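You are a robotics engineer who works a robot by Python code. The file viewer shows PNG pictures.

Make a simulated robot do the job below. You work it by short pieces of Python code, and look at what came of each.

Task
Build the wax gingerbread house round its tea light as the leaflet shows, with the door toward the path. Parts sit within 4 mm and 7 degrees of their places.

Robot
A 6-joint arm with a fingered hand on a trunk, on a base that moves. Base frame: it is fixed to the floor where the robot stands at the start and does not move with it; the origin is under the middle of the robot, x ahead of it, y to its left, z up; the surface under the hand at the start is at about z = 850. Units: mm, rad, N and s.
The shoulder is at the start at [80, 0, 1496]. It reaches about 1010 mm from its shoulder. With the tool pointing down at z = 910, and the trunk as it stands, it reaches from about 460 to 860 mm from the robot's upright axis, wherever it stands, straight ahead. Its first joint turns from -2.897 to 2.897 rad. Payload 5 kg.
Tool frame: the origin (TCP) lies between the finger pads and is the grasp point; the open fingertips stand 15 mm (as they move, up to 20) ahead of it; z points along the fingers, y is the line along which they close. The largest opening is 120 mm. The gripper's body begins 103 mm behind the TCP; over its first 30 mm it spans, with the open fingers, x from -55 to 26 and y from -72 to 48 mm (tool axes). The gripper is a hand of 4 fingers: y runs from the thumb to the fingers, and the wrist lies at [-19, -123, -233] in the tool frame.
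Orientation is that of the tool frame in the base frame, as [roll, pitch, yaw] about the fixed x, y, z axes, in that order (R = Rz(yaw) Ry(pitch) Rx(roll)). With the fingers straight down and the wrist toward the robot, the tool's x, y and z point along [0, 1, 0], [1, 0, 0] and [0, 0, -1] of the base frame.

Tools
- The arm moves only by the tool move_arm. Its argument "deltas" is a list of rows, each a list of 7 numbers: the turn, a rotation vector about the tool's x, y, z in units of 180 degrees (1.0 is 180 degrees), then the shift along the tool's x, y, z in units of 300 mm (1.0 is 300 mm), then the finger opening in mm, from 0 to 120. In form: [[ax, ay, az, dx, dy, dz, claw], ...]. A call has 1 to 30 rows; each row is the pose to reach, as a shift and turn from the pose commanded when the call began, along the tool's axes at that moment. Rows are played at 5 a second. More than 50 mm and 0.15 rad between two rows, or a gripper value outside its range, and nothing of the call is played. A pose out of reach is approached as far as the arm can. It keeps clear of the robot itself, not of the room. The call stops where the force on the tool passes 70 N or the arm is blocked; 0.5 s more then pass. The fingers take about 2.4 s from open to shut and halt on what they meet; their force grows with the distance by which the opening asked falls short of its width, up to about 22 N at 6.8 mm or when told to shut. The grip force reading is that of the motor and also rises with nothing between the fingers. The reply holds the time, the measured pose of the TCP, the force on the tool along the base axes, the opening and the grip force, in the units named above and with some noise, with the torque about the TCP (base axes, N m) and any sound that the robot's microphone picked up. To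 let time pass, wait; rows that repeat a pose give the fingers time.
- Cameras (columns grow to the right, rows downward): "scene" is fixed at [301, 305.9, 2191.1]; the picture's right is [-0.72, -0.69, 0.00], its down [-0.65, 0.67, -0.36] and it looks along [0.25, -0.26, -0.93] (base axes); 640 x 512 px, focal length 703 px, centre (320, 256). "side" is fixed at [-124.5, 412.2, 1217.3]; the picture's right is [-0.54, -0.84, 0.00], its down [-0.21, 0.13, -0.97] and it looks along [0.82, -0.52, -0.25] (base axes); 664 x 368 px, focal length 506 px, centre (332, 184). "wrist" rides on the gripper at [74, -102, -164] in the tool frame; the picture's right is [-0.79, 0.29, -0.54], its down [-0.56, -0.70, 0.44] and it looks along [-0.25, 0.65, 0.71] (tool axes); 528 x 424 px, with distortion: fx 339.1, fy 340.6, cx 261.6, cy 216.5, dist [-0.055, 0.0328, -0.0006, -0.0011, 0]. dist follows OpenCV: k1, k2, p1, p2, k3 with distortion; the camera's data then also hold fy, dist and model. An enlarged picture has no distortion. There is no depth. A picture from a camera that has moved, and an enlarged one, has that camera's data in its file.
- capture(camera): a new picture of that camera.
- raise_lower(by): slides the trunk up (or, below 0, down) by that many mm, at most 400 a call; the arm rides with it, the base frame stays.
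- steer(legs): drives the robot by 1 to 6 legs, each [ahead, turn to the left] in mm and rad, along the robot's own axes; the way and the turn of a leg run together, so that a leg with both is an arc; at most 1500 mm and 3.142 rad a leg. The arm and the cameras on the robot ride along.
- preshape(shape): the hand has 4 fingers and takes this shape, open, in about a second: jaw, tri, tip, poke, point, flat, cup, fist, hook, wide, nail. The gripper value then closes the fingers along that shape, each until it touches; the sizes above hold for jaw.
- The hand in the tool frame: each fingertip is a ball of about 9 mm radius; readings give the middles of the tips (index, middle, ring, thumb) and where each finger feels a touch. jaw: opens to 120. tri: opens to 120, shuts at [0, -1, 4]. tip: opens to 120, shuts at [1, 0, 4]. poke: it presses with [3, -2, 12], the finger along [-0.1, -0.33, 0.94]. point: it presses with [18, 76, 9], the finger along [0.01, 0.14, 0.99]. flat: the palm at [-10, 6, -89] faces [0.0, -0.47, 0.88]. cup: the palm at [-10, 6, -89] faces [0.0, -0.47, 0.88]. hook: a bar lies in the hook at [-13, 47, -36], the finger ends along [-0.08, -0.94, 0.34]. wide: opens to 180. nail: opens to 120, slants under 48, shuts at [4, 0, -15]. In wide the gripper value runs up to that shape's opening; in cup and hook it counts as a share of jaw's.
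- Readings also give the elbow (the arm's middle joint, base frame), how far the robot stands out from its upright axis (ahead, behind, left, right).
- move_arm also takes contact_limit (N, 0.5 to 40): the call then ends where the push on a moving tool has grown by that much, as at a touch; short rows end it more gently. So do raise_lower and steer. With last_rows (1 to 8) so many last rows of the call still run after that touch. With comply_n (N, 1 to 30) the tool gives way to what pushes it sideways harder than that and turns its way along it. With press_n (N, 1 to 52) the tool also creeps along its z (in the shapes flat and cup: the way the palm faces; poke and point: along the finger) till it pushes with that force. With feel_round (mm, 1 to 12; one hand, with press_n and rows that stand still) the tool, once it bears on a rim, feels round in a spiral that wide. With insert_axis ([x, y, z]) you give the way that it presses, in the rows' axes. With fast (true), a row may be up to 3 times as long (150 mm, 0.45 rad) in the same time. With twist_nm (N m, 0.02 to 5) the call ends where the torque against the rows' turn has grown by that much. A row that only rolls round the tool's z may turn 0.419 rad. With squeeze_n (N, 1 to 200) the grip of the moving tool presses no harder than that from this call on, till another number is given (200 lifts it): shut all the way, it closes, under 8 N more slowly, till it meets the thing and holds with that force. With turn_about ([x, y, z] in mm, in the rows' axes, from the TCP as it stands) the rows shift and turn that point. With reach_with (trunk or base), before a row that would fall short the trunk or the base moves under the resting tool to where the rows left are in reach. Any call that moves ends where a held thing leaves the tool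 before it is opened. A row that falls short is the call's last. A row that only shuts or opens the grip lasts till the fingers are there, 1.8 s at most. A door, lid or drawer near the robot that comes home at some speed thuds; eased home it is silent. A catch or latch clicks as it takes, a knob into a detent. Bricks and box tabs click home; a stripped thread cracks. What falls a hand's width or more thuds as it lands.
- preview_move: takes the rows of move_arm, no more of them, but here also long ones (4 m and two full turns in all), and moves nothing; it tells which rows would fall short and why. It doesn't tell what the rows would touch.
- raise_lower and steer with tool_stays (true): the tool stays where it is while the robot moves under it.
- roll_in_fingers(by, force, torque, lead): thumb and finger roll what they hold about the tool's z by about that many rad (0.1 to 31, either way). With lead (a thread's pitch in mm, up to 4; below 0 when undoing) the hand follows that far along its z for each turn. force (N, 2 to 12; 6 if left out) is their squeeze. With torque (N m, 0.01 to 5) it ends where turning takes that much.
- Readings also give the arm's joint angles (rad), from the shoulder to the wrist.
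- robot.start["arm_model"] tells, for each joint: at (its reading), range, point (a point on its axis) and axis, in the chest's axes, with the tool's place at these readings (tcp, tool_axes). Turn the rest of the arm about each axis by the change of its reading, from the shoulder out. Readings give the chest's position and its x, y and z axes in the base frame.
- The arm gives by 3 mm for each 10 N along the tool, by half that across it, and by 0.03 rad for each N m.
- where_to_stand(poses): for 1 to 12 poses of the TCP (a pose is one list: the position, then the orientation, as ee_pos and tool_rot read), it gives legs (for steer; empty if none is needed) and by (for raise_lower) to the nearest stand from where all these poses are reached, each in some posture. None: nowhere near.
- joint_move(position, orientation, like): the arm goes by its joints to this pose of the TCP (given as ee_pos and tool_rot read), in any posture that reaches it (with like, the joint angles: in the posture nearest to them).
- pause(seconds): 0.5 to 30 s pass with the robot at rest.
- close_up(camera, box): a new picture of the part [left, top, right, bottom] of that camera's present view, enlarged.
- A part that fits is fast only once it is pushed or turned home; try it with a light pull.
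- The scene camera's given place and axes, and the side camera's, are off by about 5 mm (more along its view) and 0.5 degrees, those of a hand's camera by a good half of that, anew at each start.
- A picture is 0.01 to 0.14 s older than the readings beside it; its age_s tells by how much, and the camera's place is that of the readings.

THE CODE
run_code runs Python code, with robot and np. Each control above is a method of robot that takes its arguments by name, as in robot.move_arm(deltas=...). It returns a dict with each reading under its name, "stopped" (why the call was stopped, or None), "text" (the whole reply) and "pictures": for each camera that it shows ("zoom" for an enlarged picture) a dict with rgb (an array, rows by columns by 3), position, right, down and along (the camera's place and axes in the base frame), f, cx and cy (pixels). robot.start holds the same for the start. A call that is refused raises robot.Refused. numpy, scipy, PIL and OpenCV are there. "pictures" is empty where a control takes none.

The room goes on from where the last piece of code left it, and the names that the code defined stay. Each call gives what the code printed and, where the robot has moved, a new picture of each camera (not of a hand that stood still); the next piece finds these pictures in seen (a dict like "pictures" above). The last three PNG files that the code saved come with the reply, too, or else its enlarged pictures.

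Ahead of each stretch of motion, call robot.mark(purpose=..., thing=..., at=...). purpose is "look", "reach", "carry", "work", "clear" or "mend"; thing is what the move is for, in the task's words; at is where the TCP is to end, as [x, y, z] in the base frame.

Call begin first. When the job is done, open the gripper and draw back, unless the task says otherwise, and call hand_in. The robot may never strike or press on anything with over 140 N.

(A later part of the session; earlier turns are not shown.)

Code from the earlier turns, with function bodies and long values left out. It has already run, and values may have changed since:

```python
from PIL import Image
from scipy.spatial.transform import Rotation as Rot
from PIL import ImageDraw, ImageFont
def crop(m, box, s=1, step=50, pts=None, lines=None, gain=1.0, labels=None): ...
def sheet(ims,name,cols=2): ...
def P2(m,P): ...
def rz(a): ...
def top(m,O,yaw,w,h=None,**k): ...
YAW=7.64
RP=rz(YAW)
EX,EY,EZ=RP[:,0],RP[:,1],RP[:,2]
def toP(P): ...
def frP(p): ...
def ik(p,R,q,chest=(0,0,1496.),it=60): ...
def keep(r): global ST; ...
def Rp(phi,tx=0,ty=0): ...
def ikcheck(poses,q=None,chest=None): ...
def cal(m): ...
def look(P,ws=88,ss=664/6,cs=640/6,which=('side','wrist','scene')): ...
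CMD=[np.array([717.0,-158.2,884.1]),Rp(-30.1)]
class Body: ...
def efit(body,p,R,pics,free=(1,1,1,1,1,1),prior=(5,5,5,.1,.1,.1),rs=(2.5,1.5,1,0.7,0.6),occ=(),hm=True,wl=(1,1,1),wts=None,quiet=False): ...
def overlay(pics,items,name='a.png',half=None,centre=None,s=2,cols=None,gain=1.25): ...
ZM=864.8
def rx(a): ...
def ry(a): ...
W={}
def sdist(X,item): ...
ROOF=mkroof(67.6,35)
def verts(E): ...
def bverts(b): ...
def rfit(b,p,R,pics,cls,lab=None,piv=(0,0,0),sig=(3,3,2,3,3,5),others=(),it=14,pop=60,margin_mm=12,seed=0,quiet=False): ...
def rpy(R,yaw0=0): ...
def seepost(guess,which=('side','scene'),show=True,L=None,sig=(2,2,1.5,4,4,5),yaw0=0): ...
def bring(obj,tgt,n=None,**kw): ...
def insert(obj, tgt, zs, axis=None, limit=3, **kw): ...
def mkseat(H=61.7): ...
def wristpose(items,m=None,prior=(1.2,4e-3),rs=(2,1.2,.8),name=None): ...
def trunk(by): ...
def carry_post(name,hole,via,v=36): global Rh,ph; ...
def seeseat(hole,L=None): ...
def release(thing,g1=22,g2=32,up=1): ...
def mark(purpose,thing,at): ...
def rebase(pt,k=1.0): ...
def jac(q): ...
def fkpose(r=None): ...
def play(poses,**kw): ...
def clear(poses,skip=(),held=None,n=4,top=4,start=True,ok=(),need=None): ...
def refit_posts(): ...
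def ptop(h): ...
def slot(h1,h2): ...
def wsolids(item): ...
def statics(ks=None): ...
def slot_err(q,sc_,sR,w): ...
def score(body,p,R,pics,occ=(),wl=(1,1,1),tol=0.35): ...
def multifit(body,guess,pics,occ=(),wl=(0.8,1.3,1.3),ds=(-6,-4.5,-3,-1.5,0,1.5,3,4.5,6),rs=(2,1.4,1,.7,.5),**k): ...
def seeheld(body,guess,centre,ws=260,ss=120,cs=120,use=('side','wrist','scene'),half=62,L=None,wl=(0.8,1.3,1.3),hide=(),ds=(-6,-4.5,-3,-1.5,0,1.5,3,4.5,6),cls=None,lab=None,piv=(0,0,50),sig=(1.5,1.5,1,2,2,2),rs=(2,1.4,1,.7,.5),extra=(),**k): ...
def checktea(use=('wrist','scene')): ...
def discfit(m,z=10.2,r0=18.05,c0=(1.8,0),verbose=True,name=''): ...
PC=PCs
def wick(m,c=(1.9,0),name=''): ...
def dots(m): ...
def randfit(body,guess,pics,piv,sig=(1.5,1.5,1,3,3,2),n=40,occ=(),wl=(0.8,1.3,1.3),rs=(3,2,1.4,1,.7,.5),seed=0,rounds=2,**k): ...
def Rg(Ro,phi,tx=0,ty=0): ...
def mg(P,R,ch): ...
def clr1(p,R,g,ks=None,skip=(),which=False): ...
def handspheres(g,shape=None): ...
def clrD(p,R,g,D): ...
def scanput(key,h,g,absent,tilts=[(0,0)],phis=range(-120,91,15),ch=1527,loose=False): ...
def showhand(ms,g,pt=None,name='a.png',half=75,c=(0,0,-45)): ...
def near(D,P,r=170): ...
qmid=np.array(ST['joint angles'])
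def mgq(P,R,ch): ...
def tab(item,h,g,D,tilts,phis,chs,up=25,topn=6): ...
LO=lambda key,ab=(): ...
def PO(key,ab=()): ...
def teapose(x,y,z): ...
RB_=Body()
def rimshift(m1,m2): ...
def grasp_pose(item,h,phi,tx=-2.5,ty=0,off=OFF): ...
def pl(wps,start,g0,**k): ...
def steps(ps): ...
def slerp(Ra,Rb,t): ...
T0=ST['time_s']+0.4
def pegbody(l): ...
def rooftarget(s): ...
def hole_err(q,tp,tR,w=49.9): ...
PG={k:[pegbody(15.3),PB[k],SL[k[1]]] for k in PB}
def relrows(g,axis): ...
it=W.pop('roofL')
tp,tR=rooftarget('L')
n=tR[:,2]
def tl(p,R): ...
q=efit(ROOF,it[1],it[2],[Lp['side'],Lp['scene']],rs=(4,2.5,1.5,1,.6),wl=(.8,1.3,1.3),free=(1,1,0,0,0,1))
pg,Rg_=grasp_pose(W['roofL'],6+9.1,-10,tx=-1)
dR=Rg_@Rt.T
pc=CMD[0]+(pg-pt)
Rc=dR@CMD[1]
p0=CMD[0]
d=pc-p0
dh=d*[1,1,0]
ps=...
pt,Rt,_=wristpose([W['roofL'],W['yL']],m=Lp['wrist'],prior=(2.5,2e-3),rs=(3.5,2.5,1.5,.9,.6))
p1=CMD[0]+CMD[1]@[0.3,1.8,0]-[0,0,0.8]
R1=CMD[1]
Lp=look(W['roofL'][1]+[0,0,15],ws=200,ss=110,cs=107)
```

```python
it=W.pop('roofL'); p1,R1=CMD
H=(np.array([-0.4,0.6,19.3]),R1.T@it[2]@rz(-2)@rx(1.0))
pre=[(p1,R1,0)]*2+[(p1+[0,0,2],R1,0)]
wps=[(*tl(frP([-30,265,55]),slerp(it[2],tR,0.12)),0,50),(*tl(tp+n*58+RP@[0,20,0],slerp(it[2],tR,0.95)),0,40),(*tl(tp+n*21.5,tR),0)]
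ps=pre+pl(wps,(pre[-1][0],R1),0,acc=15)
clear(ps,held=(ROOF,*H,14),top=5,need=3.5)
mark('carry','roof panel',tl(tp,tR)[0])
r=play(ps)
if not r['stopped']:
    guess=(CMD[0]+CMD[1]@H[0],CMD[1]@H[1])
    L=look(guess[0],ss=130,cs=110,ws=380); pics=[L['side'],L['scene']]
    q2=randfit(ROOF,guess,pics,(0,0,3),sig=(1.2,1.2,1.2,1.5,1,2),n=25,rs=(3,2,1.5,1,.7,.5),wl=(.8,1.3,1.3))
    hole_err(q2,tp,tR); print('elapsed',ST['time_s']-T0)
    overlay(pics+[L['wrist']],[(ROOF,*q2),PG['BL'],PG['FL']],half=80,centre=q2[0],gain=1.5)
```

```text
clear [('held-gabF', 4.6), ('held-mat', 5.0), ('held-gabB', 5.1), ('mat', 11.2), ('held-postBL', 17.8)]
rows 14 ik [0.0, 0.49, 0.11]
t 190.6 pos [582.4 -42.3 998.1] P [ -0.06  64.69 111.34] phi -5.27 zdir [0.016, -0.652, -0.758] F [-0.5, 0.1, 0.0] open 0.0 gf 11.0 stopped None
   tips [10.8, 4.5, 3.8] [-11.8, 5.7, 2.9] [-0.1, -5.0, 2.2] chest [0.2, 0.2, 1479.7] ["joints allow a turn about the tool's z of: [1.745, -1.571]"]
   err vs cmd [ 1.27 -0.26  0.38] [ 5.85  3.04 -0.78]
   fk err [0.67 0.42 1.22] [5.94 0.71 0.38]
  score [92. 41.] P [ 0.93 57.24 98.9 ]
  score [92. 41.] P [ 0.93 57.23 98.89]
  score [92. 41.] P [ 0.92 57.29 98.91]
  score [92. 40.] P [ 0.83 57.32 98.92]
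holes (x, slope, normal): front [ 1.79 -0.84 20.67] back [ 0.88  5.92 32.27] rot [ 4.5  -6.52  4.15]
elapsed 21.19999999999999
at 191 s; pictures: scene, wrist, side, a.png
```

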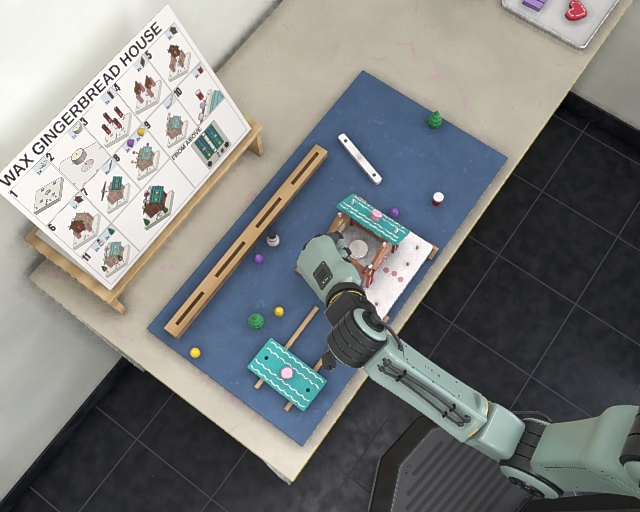

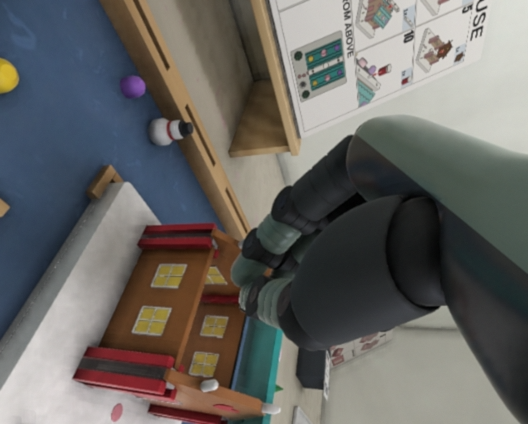

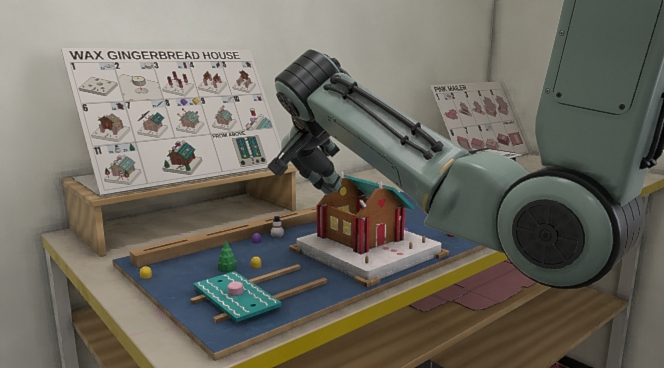

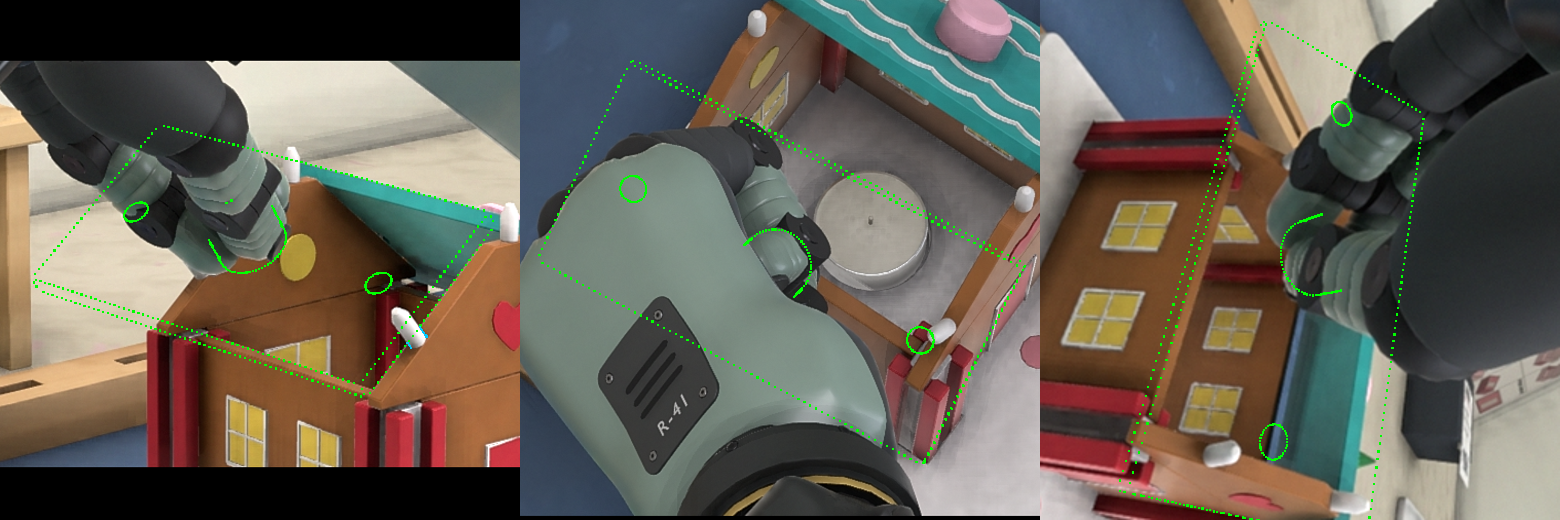

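```python
import os,glob
print(os.getcwd(), len(os.listdir('.')), sorted(os.listdir('.'))[:30])
mT=look(PC+[0,0,10],which=('scene',))['scene']; wick(mT,(1.7,0)); discfit(mT)
Lp=look(frP([-33,280,-10]),ss=150,cs=107,which=('side','scene')); pics=[Lp['side'],Lp['scene']]
q=randfit(ROOF,(frP([-33,279,-14.85]),RP),pics,(0,0,3),sig=(3,3,0,0,0,3),n=20,rs=(4,2.5,1.5,1,.6),wl=(.8,1.3,1.3),free=(1,1,0,0,0,1))
q=efit(ROOF,*q,pics,rs=(1,.7,.5),wl=(.8,1.3,1.3)); W['roofL']=[ROOF,*q]
overlay(pics,[W['roofL']],half=(85,70),centre=q[0])
```

```text
/workdir/runs/start0 12 ['.link', '.mark', '.new', '.shown', 'M0.pkl', 'a.png', 'b.png', 'c.png', 'now.json', 'pics', 'printed.txt', 't.png']
 wick x 1.77 y -0.11
 n 163 centre [1.67 0.41] tilt back 3.9 side 3.5 r 18.12 rms 0.10
  score [237. 198.] P [-31.13 280.22 -14.85]
  score [236. 198.] P [-31.13 280.22 -14.85]
  score [237. 197.] P [-31.12 280.21 -14.85]
  score [236. 198.] P [-31.13 280.21 -14.85]
fit P [-31.18 280.01 -14.96] rot deg (plate axes) [-1.45  0.02 -1.48] ['side 310/395', 'scene 199/443']
at 191 s; pictures: a.png
```

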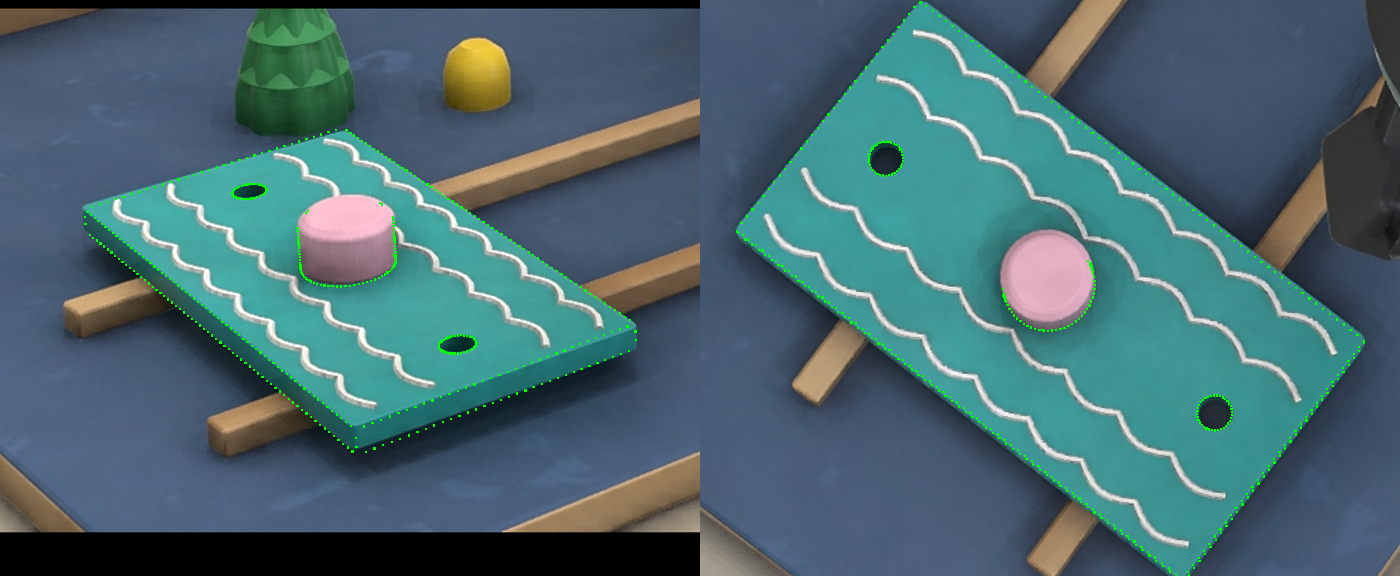

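```python
fs=sorted(glob.glob('pics/*_zoom.png'),key=lambda f:int(os.path.basename(f).split('_')[0])); print(len(fs),fs[:3])
im=Image.open(fs[-1]); print(im.info)
```

```text
341 ['pics/002_zoom.png', 'pics/003_zoom.png', 'pics/004_zoom.png']
{}
at 191 s; pictures: none, as the robot has not moved
```

```python
al=sorted(os.listdir('pics')); print(len(al),al[-14:])
for f in fs[-6:]:
    im=Image.open(f); im.load(); print(f,im.size,im.info, getattr(im,'text',None), os.path.getmtime(f))
```

```text
1242 ['560_zoom.json', '560_zoom.png', '561_scene.json', '561_scene.png', '561_side.json', '561_side.png', '561_wrist.json', '561_wrist.png', '562_zoom.json', '562_zoom.png', '563_zoom.json', '563_zoom.png', '564_zoom.json', '564_zoom.png']
pics/557_zoom.png (664, 368) {} {} 0.0
pics/559_zoom.png (528, 425) {} {} 0.0
pics/560_zoom.png (640, 512) {} {} 0.0
pics/562_zoom.png (640, 512) {} {} 0.0
pics/563_zoom.png (664, 368) {} {} 0.0
pics/564_zoom.png (640, 512) {} {} 0.0
at 191 s; pictures: none, as the robot has not moved
```

```python
import json
print(open('pics/562_zoom.json').read()[:600])
def loadpic(f,cam):
    m=json.load(open(f[:-4]+'.json')); m={k:(np.array(v) if isinstance(v,list) else v) for k,v in m.items()}; m['rgb']=np.asarray(Image.open(f).convert('RGB')); m['cam']=cam; return cal(m)
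nsc=sorted(int(os.path.basename(f).split('_')[0]) for f in glob.glob('pics/*_scene.png'))
print(nsc)
tiles=[]
for f in fs:
    k=int(os.path.basename(f).split('_')[0])
    if Image.open(f).size!=(640,512): continue
    m=loadpic(f,'scene'); u=P2(m,frP([1.5,0,10.2]))
    if m['f']>3000 and 40<u[0]<600 and 40<u[1]<470:
        t=top(m,frP([1.9,0,10.2]),YAW,8,s=15,grid=0); a=np.asarray(t).astype(float)
        if a.mean()>120 and k>130:
            print(k,end=' '); wick(m,(1.9,0)); d=ImageDraw.Draw(t); d.text((2,2),str(k),fill=(255,0,0)); tiles.append(t)
sheet(tiles,'a.png',12)
```

```text
{"position": [301.0, 305.9, 2191.1], "right": [-0.7195, -0.6945, 0.0], "down": [-0.649, 0.6723, -0.3561], "along": [0.2473, -0.2562, -0.9345], "f": 4221.8, "cx": 85.9, "cy": 298.9, "age_s": 0.052}
[0, 1, 87, 89, 103, 123, 130, 137, 145, 152, 158, 166, 175, 184, 190, 196, 201, 205, 209, 217, 223, 228, 232, 236, 242, 247, 251, 255, 257, 262, 267, 271, 275, 279, 283, 287, 293, 296, 309, 316, 322, 328, 340, 348, 354, 360, 366, 378, 385, 391, 397, 404, 411, 417, 423, 425, 461, 477, 483, 488, 498, 503, 510, 514, 522, 526, 533, 539, 549, 555, 561]
136  wick x 4.04 y -2.33
144  wick x 1.26 y -2.28
151  wick x 1.22 y -0.81
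157  wick x 2.52 y 0.10
165  wick x 0.61 y 0.06
169  wick x 0.63 y 0.14
174  wick x 0.18 y -1.53
177  wick x 0.25 y -1.54
216  wick x 1.05 y -0.04
235  wick x 1.22 y 0.09
241  wick x 1.31 y 0.08
246  wick x 1.23 y -0.01
250  wick x 1.26 y 0.04
254  wick x 1.37 y 0.12
292  wick x 2.04 y -0.09
301  wick x 2.15 y 0.01
302  wick x 2.16 y -0.07
303  wick x 2.14 y -0.00
304  wick x 2.15 y -0.01
315  wick x 1.18 y -1.86
321  wick x -0.63 y -1.98
336  wick x 2.26 y 0.04
337  wick x 2.24 y 0.03
338  wick x 2.29 y 0.01
339  wick x 2.27 y 0.02
347  wick x 2.86 y 1.52
353  wick x 3.63 y 1.86
359  wick x 4.39 y 1.02
374  wick x 2.38 y -0.00
375  wick x 2.34 y 0.01
376  wick x 2.33 y 0.00
377  wick x 2.35 y -0.01
384  wick x 2.43 y 0.16
390  wick x 2.43 y 0.16
396  wick x 2.52 y 0.13
400  wick x 2.48 y 0.08
405  wick x 2.47 y 0.06
407  wick x 2.47 y 0.06
408  wick x 2.47 y 0.05
409  wick x 2.46 y 0.05
416  wick x 2.45 y 0.03
422  wick x 2.45 y 0.02
429  wick x 2.31 y 0.03
430  wick x 2.49 y 0.10
466  wick x 2.44 y 0.02
471  wick x 2.44 y 0.02
476  wick x 2.42 y -0.02
505  wick x 1.45 y -0.19
513  wick x 1.55 y -0.15
521  wick x 1.54 y -0.14
525  wick x 1.57 y -0.17
528  wick x 1.65 y -0.14
560  wick x 1.74 y -0.07
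562  wick x 1.77 y -0.11
at 191 s; pictures: a.png
```

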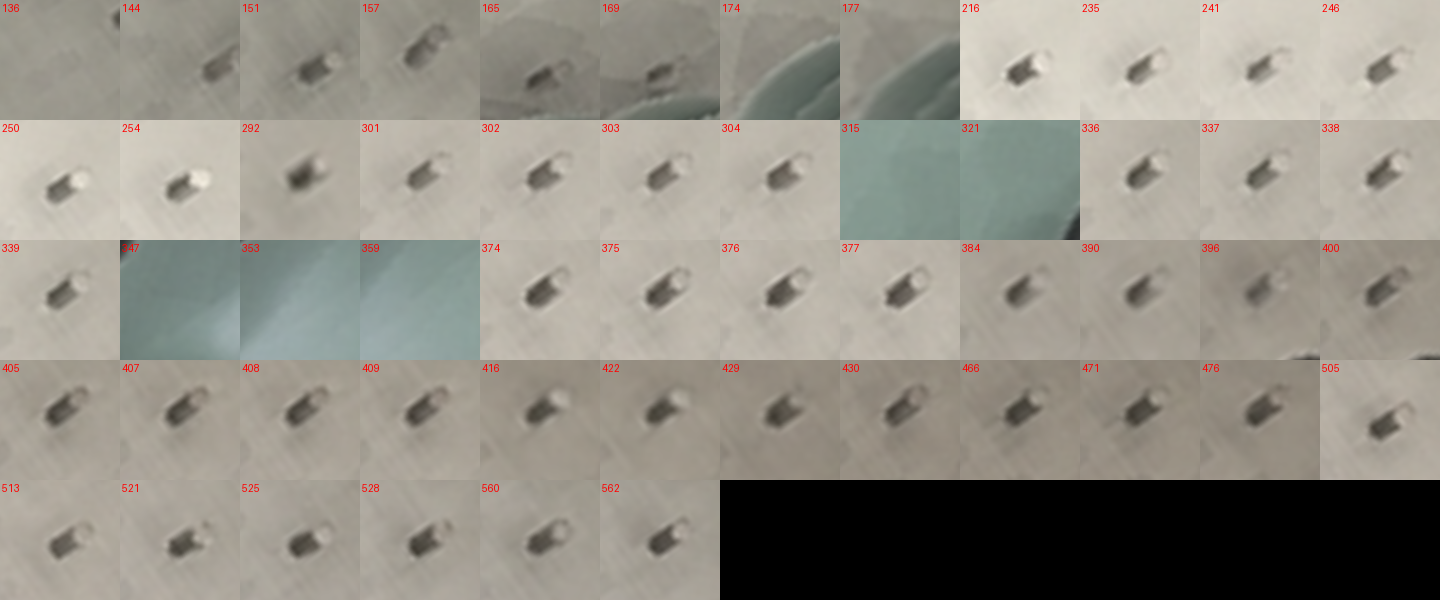

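```python
tiles=[]
for f in fs:
    k=int(os.path.basename(f).split('_')[0])
    if not(150<k<345) or Image.open(f).size[0]!=664: continue
    m=loadpic(f,'side'); u=P2(m,frP([1.5,0,6])); kk=m['f']/np.linalg.norm(PC-m['C'])
    if m['f']>2000 and 22*kk<u[0]<664-22*kk and 12*kk<u[1]<368-12*kk:
        box=[int(u[0]-26*kk),int(u[1]-17*kk),int(u[0]+26*kk),int(u[1]+17*kk)]
        t=crop(m,box,300/(box[2]-box[0]),0,gain=1.4); ImageDraw.Draw(t).text((2,2),str(k),fill=(255,0,0)); tiles.append(t.resize((300,196)))
sheet(tiles,'a.png',6)
```

```text
at 191 s; pictures: a.png
```

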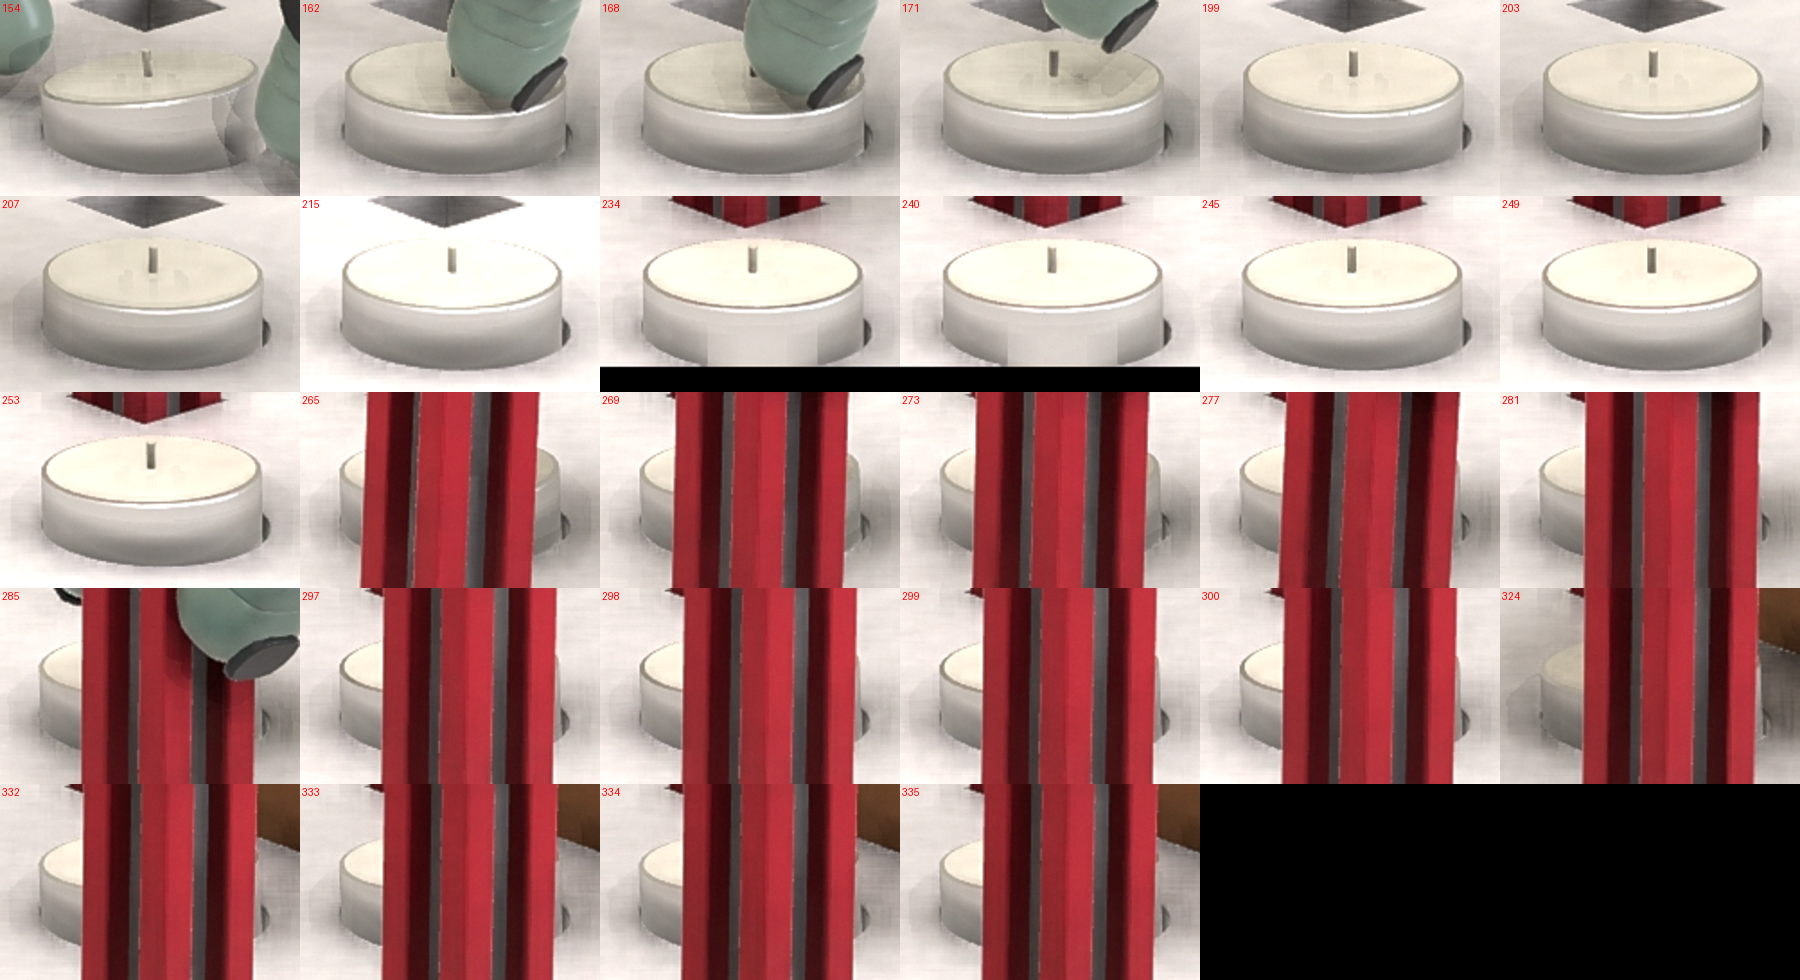

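```python
WAX=Body(); WAX.ring([0,0,0],18.05,step=0.5); WAX.solids=RB_.solids
out=[]
for ks,kc,t,g0 in[(154,157,14.3,10),(171,None,19.6,0),(199,None,30.7,1),(215,216,35,1),(234,235,46.5,1.5),(245,246,58,2),(253,254,65,2.5)]:
    ms=[loadpic('pics/%03d_zoom.png'%ks,'side')]+([loadpic('pics/%03d_zoom.png'%kc,'scene')] if kc else [])
    qq=efit(WAX,frP([0.8+0.17*g0,0,10.2-0.04*g0]),RP@ry(g0),ms,rs=(.6,.5,.4,.4),hm=False,quiet=True,prior=(1,.3,1,.1,.1,.01),free=(1,1,1,1,1,0))
    print(ks,t,toP(qq[0]),np.degrees(Rot.from_matrix(RP.T@qq[1]).as_rotvec()),score(WAX,*qq,ms).round())
    out.append((ms[0],qq))
ims=[]
for m,qq in out[:6]:
    overlay([m],[(WAX,*qq)],'t.png',half=(22,12),centre=frP([1,0,9]),gain=1.3); ims.append(Image.open('t.png').copy())
sheet(ims,'t.png',2)
```

```text
154 14.3 [2.18 0.07 9.85] [0.09 9.62 0.01] [103. 167.]
171 19.6 [ 0.72  0.   10.07] [ 0.46 -0.84 -0.  ] [142.]
199 30.7 [ 1.08 -0.05 10.26] [0.51 0.76 0.  ] [157.]
215 35 [ 0.91  0.22 10.37] [0.45 1.49 0.  ] [172. 192.]
234 46.5 [ 0.99  0.23 10.33] [0.19 1.87 0.  ] [211. 179.]
245 58 [ 1.04  0.27 10.32] [0.11 2.31 0.  ] [194. 197.]
253 65 [ 1.09  0.28 10.31] [0.09 2.72 0.  ] [188. 198.]
at 191 s; pictures: t.png
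```

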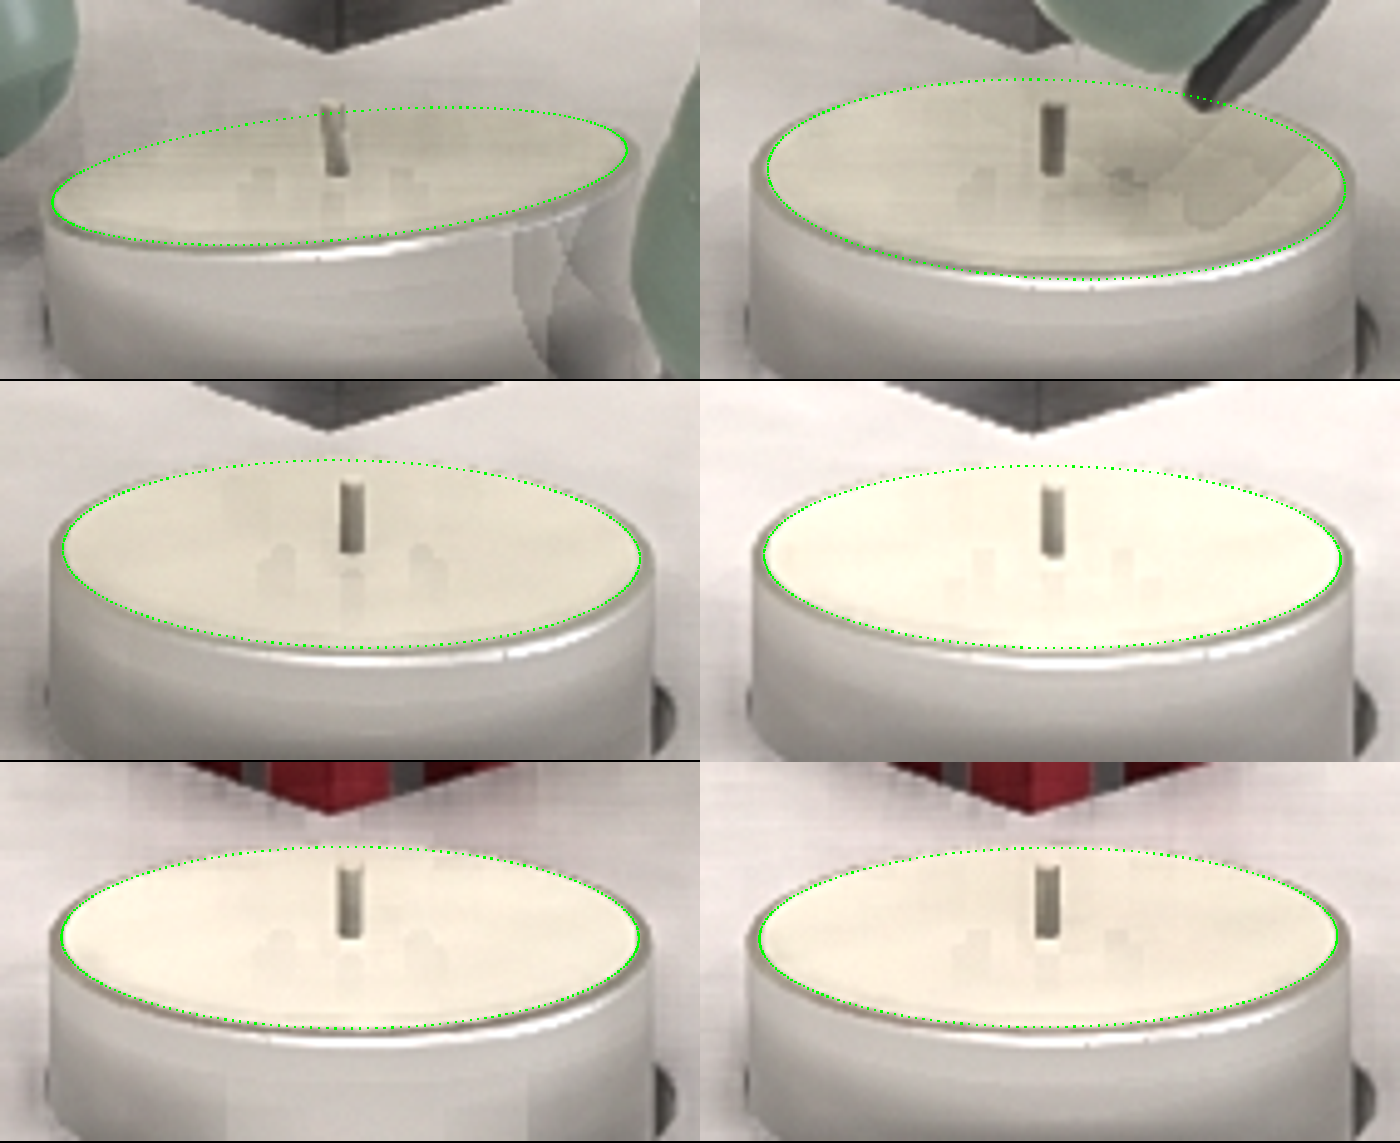

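```python
W['roofL']=[ROOF,frP([-31.13,280.2,-14.85]),RP@rz(-1.5)]
DD={k:W[k] for k in W if k.startswith(('post','wall','gab','roofR_'))}; DD['plate']=W['plate']
res=[]
g=112; k_=(g-48)/2
for nm,th,i0,phs in[('thumb',np.array([0,-35-k_,3.2]),30,range(-60,101,10)),('middle',np.array([-11,33+k_,5]),15,range(-120,-29,10)),('index',np.array([10.5,33+k_,5]),0,range(-120,-29,10))]:
  S=handspheres(g); mk=np.ones(len(S),bool); mk[i0]=False
  for phi in phs:
    for tx in range(-30,31,6):
      for ty in range(-24,31,6):
        R=Rp(phi,tx,ty); p=frP([-13,0,17.5])-R@th; X=S[:,:3]@R.T+p
        c=min([((sdist(X,it_)-S[:,3]).min()+(6 if k=='plate' else 0),k) for k,it_ in DD.items()])
        ot=(sdist(X[[0,15,30]],W['tea'])-8)[[j for j,i in enumerate((0,15,30)) if i!=i0]].min()
        if ot>3: res.append((c[0],nm,phi,tx,ty,c[1],p,R))
res.sort(key=lambda a:-a[0]); cnt={}
for c in res:
    if cnt.get(c[1],0)>=9 or c[0]<3: continue
    m_=[round(min(mgq(c[6]+[0,0,h],c[7],ch) for h in(0,80)),2) for ch in(1480,1525)]
    if max(m_)>0.05: cnt[c[1]]=cnt.get(c[1],0)+1; print(round(c[0],1),c[1:6],m_)
for ph,ty in[(-90,0),(-90,4),(-86,4),(-85,6)]:
    p,R=grasp_pose(W['roofL'],3,ph,0,ty,off=np.array([0,-0.5,4.3])); p2,R2=grasp_pose([ROOF,tp,tR],3,ph,0,ty,off=np.array([0,-0.5,4.3]))
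    print(ph,ty,'pick',[[round(mgq(p+[0,0,h],R,ch),2) for h in(0,40,90)] for ch in(1480,1525)],'put',[[round(mgq(p2+n*h,R2,ch),2) for h in(0,45)] for ch in(1480,1525)],ik(p,R,qmid,(0,0,1480))[0])
```

```text
5.9 ('thumb', 80, 18, 0, 'wallL') [np.float64(0.0), np.float64(0.11)]
5.5 ('thumb', 80, 18, 6, 'gabB') [-1, np.float64(0.06)]
5.0 ('thumb', 80, 18, -6, 'wallL') [np.float64(0.06), np.float64(0.17)]
4.7 ('thumb', 80, 12, -6, 'postBL') [np.float64(0.05), np.float64(0.15)]
4.6 ('thumb', 30, 18, -6, 'gabB') [np.float64(0.31), np.float64(0.43)]
3.7 ('thumb', 80, 12, 0, 'postBL') [-1, np.float64(0.09)]
3.6 ('thumb', 80, 6, -6, 'postBL') [np.float64(0.03), np.float64(0.13)]
3.5 ('thumb', 30, 18, -12, 'wallL') [np.float64(0.36), np.float64(0.48)]
3.3 ('thumb', 80, 24, 6, 'wallL') [-1, np.float64(0.08)]
-90 0 pick [[np.float64(0.03), -1, -1], [np.float64(0.14), np.float64(0.04), -1]] put [[np.float64(0.2), np.float64(0.13)], [np.float64(0.24), np.float64(0.16)]] [-0.61  0.3   0.    1.41 -0.61 -1.98  1.9 ]
-90 4 pick [[np.float64(0.06), -1, -1], [np.float64(0.17), np.float64(0.07), -1]] put [[np.float64(0.25), np.float64(0.17)], [np.float64(0.28), np.float64(0.2)]] [-0.63  0.26  0.    1.46 -0.63 -1.95  1.94]
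-86 4 pick [[np.float64(0.09), np.float64(0.0), -1], [np.float64(0.2), np.float64(0.1), -1]] put [[np.float64(0.29), np.float64(0.21)], [np.float64(0.32), np.float64(0.24)]] [-0.63  0.24  0.    1.49 -0.64 -1.91  1.88]
-85 6 pick [[np.float64(0.12), np.float64(0.03), -1], [np.float64(0.23), np.float64(0.13), np.float64(0.02)]] put [[np.float64(0.32), np.float64(0.25)], [np.float64(0.36), np.float64(0.27)]] [-0.64  0.22  0.    1.52 -0.66 -1.89  1.88]
at 191 s; pictures: none, as the robot has not moved
```

```python
from scipy.optimize import minimize
DDs=sum([wsolids(v) for k,v in DD.items() if k!='plate'],[]); DDn=sum([[k]*len(v[0].solids) for k,v in DD.items() if k!='plate'],[])
def dall(X): return np.array([np.max(X@E[:,:3].T+E[:,3],1) for E in DDs])
def teaclear(z,nm,shape='tri',full=False):
    phi,tx,ty,g,px,py=z; S=handspheres(g,shape); i0={'thumb':30,'middle':15,'index':0}[nm]
    R=Rp(phi,tx,ty); p=frP([px,py,17.5])-R@S[i0,:3]; X=S[:,:3]@R.T+p
    D=dall(X)-S[:,3]; j,i=np.unravel_index(D.argmin(),D.shape); c=D.min()
    pl_=(sdist(X,W['plate'])-S[:,3]).min()+3; pm=(X[:,2]-S[:,3]).min()-ZM
    c=min(c,pl_*2,pm)
    return (c,DDn[j],int(i),p,R) if full else c
rng=np.random.default_rng(0); best=[]
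for nm,lo,hi in[('thumb',-100,-20),('thumb',-20,45),('thumb',45,95),('middle',-110,-30),('index',-110,-30)]:
    bl=np.array([lo,-40,-35,60,-14.5,-5]); bh=np.array([hi,40,35,118,-10,5])
    Z=bl+(bh-bl)*rng.random((900,6)); F=np.array([teaclear(z,nm) for z in Z])
    for it_ in range(9):
        e=Z[np.argsort(-F)[:15]]; Z2=np.clip(e[rng.integers(0,15,120)]+rng.normal(size=(120,6))*(bh-bl)*0.06*0.75**it_,bl,bh); Z=np.vstack([e,Z2]); F=np.array([teaclear(z,nm) for z in Z])
    z=Z[F.argmax()]; c=teaclear(z,nm,full=True); print(nm,z.round(1),round(c[0],1),c[1:3],[round(min(mgq(c[3]+[0,0,h],c[4],ch) for h in(0,80)),2) for ch in(1480,1525)]); best.append(z)
```

```text
thumb [-67.8 -25.8  -1.  116.9 -13.9  -3.7] 6.3 ('wallL', 39) [np.float64(0.65), np.float64(0.72)]
thumb [ 19.3  10.   -7.8 118.  -11.2   4.7] 4.5 ('gabB', 50) [np.float64(0.42), np.float64(0.54)]
thumb [ 95.    7.3   6.1 114.7 -13.7   1.5] 11.0 ('roofR_', 43) [-1, -1]
middle [-67.4  11.2 -17.9 118.  -12.6   1.3] 2.6 ('gabF', 54) [-1, np.float64(0.03)]
index [-107.1    2.3  -18.3  112.   -12.1    4.8] 4.7 ('postFL', 59) [-1, -1]
at 191 s; pictures: none, as the robot has not moved
```

```python
def teaclear2(z,full=False):
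    phi,tx,ty,px,py=z; S=handspheres(118); S=np.vstack([S,[[14,-40,-95,20],[10,-25,-100,18]]])
    R=Rp(phi,tx,ty); p=frP([px,py,18.5])-R@S[30,:3]; X=S[:,:3]@R.T+p
    D=dall(X)-S[:,3]; c=D.min()
    if full:
        o={}
        for j,k in enumerate(DDn): 
            if D[j].min()<o.get(k,(99,))[0]: o[k]=(round(D[j].min(),1),int(D[j].argmin()))
        return o,p,R
    return c
bl=np.array([-100,-40,-25,-14.5,-5]); bh=np.array([-40,0,25,-11.5,3])
Z=bl+(bh-bl)*rng.random((900,5)); F=np.array([teaclear2(z) for z in Z])
for it_ in range(10):
    e=Z[np.argsort(-F)[:15]]; Z2=np.clip(e[rng.integers(0,15,120)]+rng.normal(size=(120,5))*(bh-bl)*0.06*0.75**it_,bl,bh); Z=np.vstack([e,Z2]); F=np.array([teaclear2(z) for z in Z])
z=Z[F.argmax()]; print(z.round(1),teaclear2(z,True)[0])
for zz in([-68,-26,-1,-13.5,-2],[-75,-26,-1,-13.5,-2],[-80,-26,-3,-13.5,-2],[-70,-22,-1,-13.5,-2]): print(zz,teaclear2(zz,True)[0])
```

```text
[-71.1 -24.3  -0.7 -12.5  -1.7] {'postBL': (np.float64(34.4), 44), 'postBR': (np.float64(35.5), 8), 'postFR': (np.float64(23.1), 30), 'postFL': (np.float64(11.9), 39), 'wallR': (np.float64(24.6), 54), 'wallL': (np.float64(7.2), 39), 'gabB': (np.float64(29.1), 94), 'gabF': (np.float64(9.6), 52), 'roofR_': (np.float64(7.0), 50)}
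[-68, -26, -1, -13.5, -2] {'postBL': (np.float64(36.6), 46), 'postBR': (np.float64(33.5), 7), 'postFR': (np.float64(22.9), 30), 'postFL': (np.float64(9.2), 39), 'wallR': (np.float64(26.2), 54), 'wallL': (np.float64(6.4), 39), 'gabB': (np.float64(29.4), 92), 'gabF': (np.float64(10.7), 66), 'roofR_': (np.float64(6.1), 54)}
[-75, -26, -1, -13.5, -2] {'postBL': (np.float64(34.1), 44), 'postBR': (np.float64(36.6), 7), 'postFR': (np.float64(22.9), 30), 'postFL': (np.float64(12.1), 41), 'wallR': (np.float64(26.2), 54), 'wallL': (np.float64(6.4), 39), 'gabB': (np.float64(29.1), 94), 'gabF': (np.float64(5.7), 53), 'roofR_': (np.float64(5.2), 50)}
[-80, -26, -3, -13.5, -2] {'postBL': (np.float64(29.0), 44), 'postBR': (np.float64(37.3), 94), 'postFR': (np.float64(22.9), 30), 'postFL': (np.float64(16.7), 41), 'wallR': (np.float64(27.3), 54), 'wallL': (np.float64(6.2), 39), 'gabB': (np.float64(24.0), 94), 'gabF': (np.float64(4.2), 54), 'roofR_': (np.float64(4.2), 50)}
[-70, -22, -1, -13.5, -2] {'postBL': (np.float64(34.0), 44), 'postBR': (np.float64(33.8), 8), 'postFR': (np.float64(22.6), 54), 'postFL': (np.float64(11.7), 39), 'wallR': (np.float64(22.8), 54), 'wallL': (np.float64(8.6), 39), 'gabB': (np.float64(28.5), 94), 'gabF': (np.float64(10.7), 52), 'roofR_': (np.float64(5.0), 43)}
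at 191 s; pictures: none, as the robot has not moved
```

```python
RTEA=Rp(-70,-24.5,-0.7); TH=np.array([0,-69.5,3.5]); zt=RTEA[:,2]
pe=teapose(-14.5,-0.5,18.5)
p0,R0=CMD
ps=pl([(p0+[0,0,45]+EY*5,slerp(R0,RTEA,0.3),45,30),(pe-zt*125,RTEA,112,20),(pe-zt*70,RTEA,118)],(p0,R0),0,v=36,w=0.11,acc=10,go=9)
steps(ps); clear(ps,top=6); print(ikcheck(ps)[:3])
ps2=[(pe-zt*s,RTEA,118) for s in(70,50,30,15,8,0)]; clear(ps2,top=6,start=False,skip=('tea','plate'))
```

```text
[ -1.3  65.3 112.4] d 1 r 0.011 g 1
   [ -1.3  65.7 116.3] d 4 r 0.031 g 5
   [ -1.3  66.4 122.6] d 6 r 0.050 g 12
   [ -1.3  67.1 131.1] d 8 r 0.068 g 20
   [ -1.5  66.4 138.9] d 8 r 0.076 g 29
   [ -1.8  64.1 145.7] d 7 r 0.082 g 38
   [ -2.3  60.1 151.2] d 7 r 0.088 g 47
   [ -2.9  54.  155.4] d 7 r 0.095 g 56
   [ -3.8  45.8 158.2] d 9 r 0.102 g 65
   [ -4.8  35.6 159.6] d 10 r 0.109 g 74
   [ -5.9  25.1 160.7] d 11 r 0.110 g 83
   [ -7.   14.5 161.8] d 11 r 0.110 g 92
   [ -8.    3.7 162.2] d 11 r 0.109 g 101
   [ -8.2  -7.  158.7] d 11 r 0.091 g 109
   [ -6.5 -17.9 144.2] d 18 r 0.046 g 114
   [ -4.2 -25.  127.9] d 18 r 0.000 g 116
   [ -2.7 -29.3 117.9] d 11 r 0.000 g 118
   [ -2.2 -30.9 114.2] d 4 r 0.000 g 118
clear [('postFL', 10.4), ('gabF', 10.4), ('wallL', 10.6), ('roofR_', 22.8), ('gabB', 28.0), ('postBL', 31.2)]
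(np.float64(0.0), np.float64(0.47), np.float64(0.1))
clear [('wallL', 0.9), ('roofR_', 5.9), ('postFL', 6.8), ('gabF', 8.2), ('postFR', 24.2), ('wallR', 24.4)]
at 191 s; pictures: none, as the robot has not moved
```

```python
def cl_at(P):
    S=handspheres(118); S=np.vstack([S,[[14,-40,-95,20],[10,-25,-100,18]]]); p=frP(P)-RTEA@TH; return (dall(S[:,:3]@RTEA.T+p)-S[:,3]).min()
for z in(18.5,26,35,45,55,65,75,85,95,110):
    b=max([(cl_at([x,y,z]),x,y) for x in(-14,-12,-10) for y in np.arange(-8,40,1.)]); print(z,np.round(b,1),[round(cl_at([-14,y,z]),0) for y in range(-4,33,4)])
```

```text
18.5 [  6.7 -14.   -2. ] [np.float64(6.0), np.float64(6.0), np.float64(2.0), np.float64(-2.0), np.float64(-3.0), np.float64(-7.0), np.float64(-11.0), np.float64(-13.0), np.float64(-14.0), np.float64(-14.0)]
26 [  8.4 -14.   -3. ] [np.float64(8.0), np.float64(6.0), np.float64(4.0), np.float64(1.0), np.float64(-3.0), np.float64(-6.0), np.float64(-8.0), np.float64(-12.0), np.float64(-14.0), np.float64(-13.0)]
35 [ 11.6 -12.   -3. ] [np.float64(11.0), np.float64(9.0), np.float64(5.0), np.float64(3.0), np.float64(-0.0), np.float64(-4.0), np.float64(-7.0), np.float64(-10.0), np.float64(-14.0), np.float64(-13.0)]
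45 [ 12.2 -12.   -1. ] [np.float64(10.0), np.float64(12.0), np.float64(8.0), np.float64(4.0), np.float64(2.0), np.float64(-2.0), np.float64(-6.0), np.float64(-7.0), np.float64(-9.0), np.float64(-12.0)]
55 [ 12.4 -14.    1. ] [np.float64(9.0), np.float64(12.0), np.float64(10.0), np.float64(6.0), np.float64(3.0), np.float64(3.0), np.float64(-1.0), np.float64(-2.0), np.float64(-5.0), np.float64(-7.0)]
65 [ 13.5 -10.    5. ] [np.float64(8.0), np.float64(11.0), np.float64(13.0), np.float64(11.0), np.float64(8.0), np.float64(7.0), np.float64(3.0), np.float64(3.0), np.float64(-0.0), np.float64(-2.0)]
75 [ 14.6 -12.    8. ] [np.float64(7.0), np.float64(10.0), np.float64(12.0), np.float64(14.0), np.float64(13.0), np.float64(12.0), np.float64(8.0), np.float64(8.0), np.float64(4.0), np.float64(3.0)]
85 [ 16.5 -12.   15. ] [np.float64(2.0), np.float64(5.0), np.float64(8.0), np.float64(11.0), np.float64(14.0), np.float64(16.0), np.float64(13.0), np.float64(13.0), np.float64(13.0), np.float64(13.0)]
95 [ 23.2 -10.   31. ] [np.float64(-1.0), np.float64(2.0), np.float64(4.0), np.float64(7.0), np.float64(9.0), np.float64(12.0), np.float64(15.0), np.float64(18.0), np.float64(20.0), np.float64(21.0)]
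110 [ 26.1 -10.   39. ] [np.float64(0.0), np.float64(3.0), np.float64(6.0), np.float64(9.0), np.float64(12.0), np.float64(15.0), np.float64(19.0), np.float64(21.0), np.float64(22.0), np.float64(22.0)]
at 191 s; pictures: none, as the robot has not moved
```

```python
ps=pl([(p0+[0,0,42]+EY*5,slerp(R0,RTEA,0.3),45,30),(teapose(-13,40,118),RTEA,112,15),(teapose(-13,15,86),RTEA,118,8),(teapose(-13,7,72),RTEA,118)],(p0,R0),0,v=36,w=0.11,acc=10,go=9)
clear(ps,top=4,need=8)
mark('mend','tea light',teapose(-13.5,-1.5,18.5))
r=play(ps,squeeze_n=200)
Lg=look(frP([0,0,85]),ss=150,cs=120,ws=420)
pt,Rt,_=wristpose(statics(['roofR_']),m=Lg['wrist'],prior=(1.5,4e-3),rs=(3.5,2.5,1.5,.9,.6),name='b.png')
thw=toP(pt+Rt@ST['fingertips'][3]); print('thumb by wrist fit',thw,'fk',toP(fkpose()[0]+fkpose()[1]@ST['fingertips'][3]))
showhand([Lg['side'],Lg['scene']],ST['opening'],pt=(pt,Rt),c=(0,-40,-10),half=70)
```

```text
clear [('roofR_', 14.1), ('wallL', 14.2), ('postFL', 15.3), ('gabF', 19.0)]
rows 19 ik [0.0, 0.51, 0.09]
t 194.9 pos [ 607.2 -156.1  989.5] P [  9.02 -51.43 102.74] phi -69.59 zdir [0.129, -0.387, -0.913] F [0.2, 0.1, -0.2] open 102.6 gf 0.0 stopped None
   tips [11.2, 59.9, 4.8] [-10.6, 60.9, 4.6] [-0.2, -62.1, 3.5] chest [0.3, 0.2, 1479.7] ["joints allow a turn about the tool's z of: [1.047, -2.618]"]
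   err vs cmd [ 0.58 -0.42 -1.26] [6.72 4.44 1.3 ]
   fk err [-0.44 -1.02 -0.73] [ 8.12  4.56 -0.87]
wrist fit 546 / 912 tool P [  7.62 -53.25 103.  ] vs CMD [-0.88 -2.32 -1.  ] rot [7.08 4.94 2.  ] vs read [-1.4  -1.82  0.26] vs given [-0.25 -1.78 -0.87]
thumb by wrist fit [-11.97  -1.54  74.53] fk [-11.37  -0.15  74.85]
at 195 s; pictures: scene, wrist, side, b.png, a.png
```

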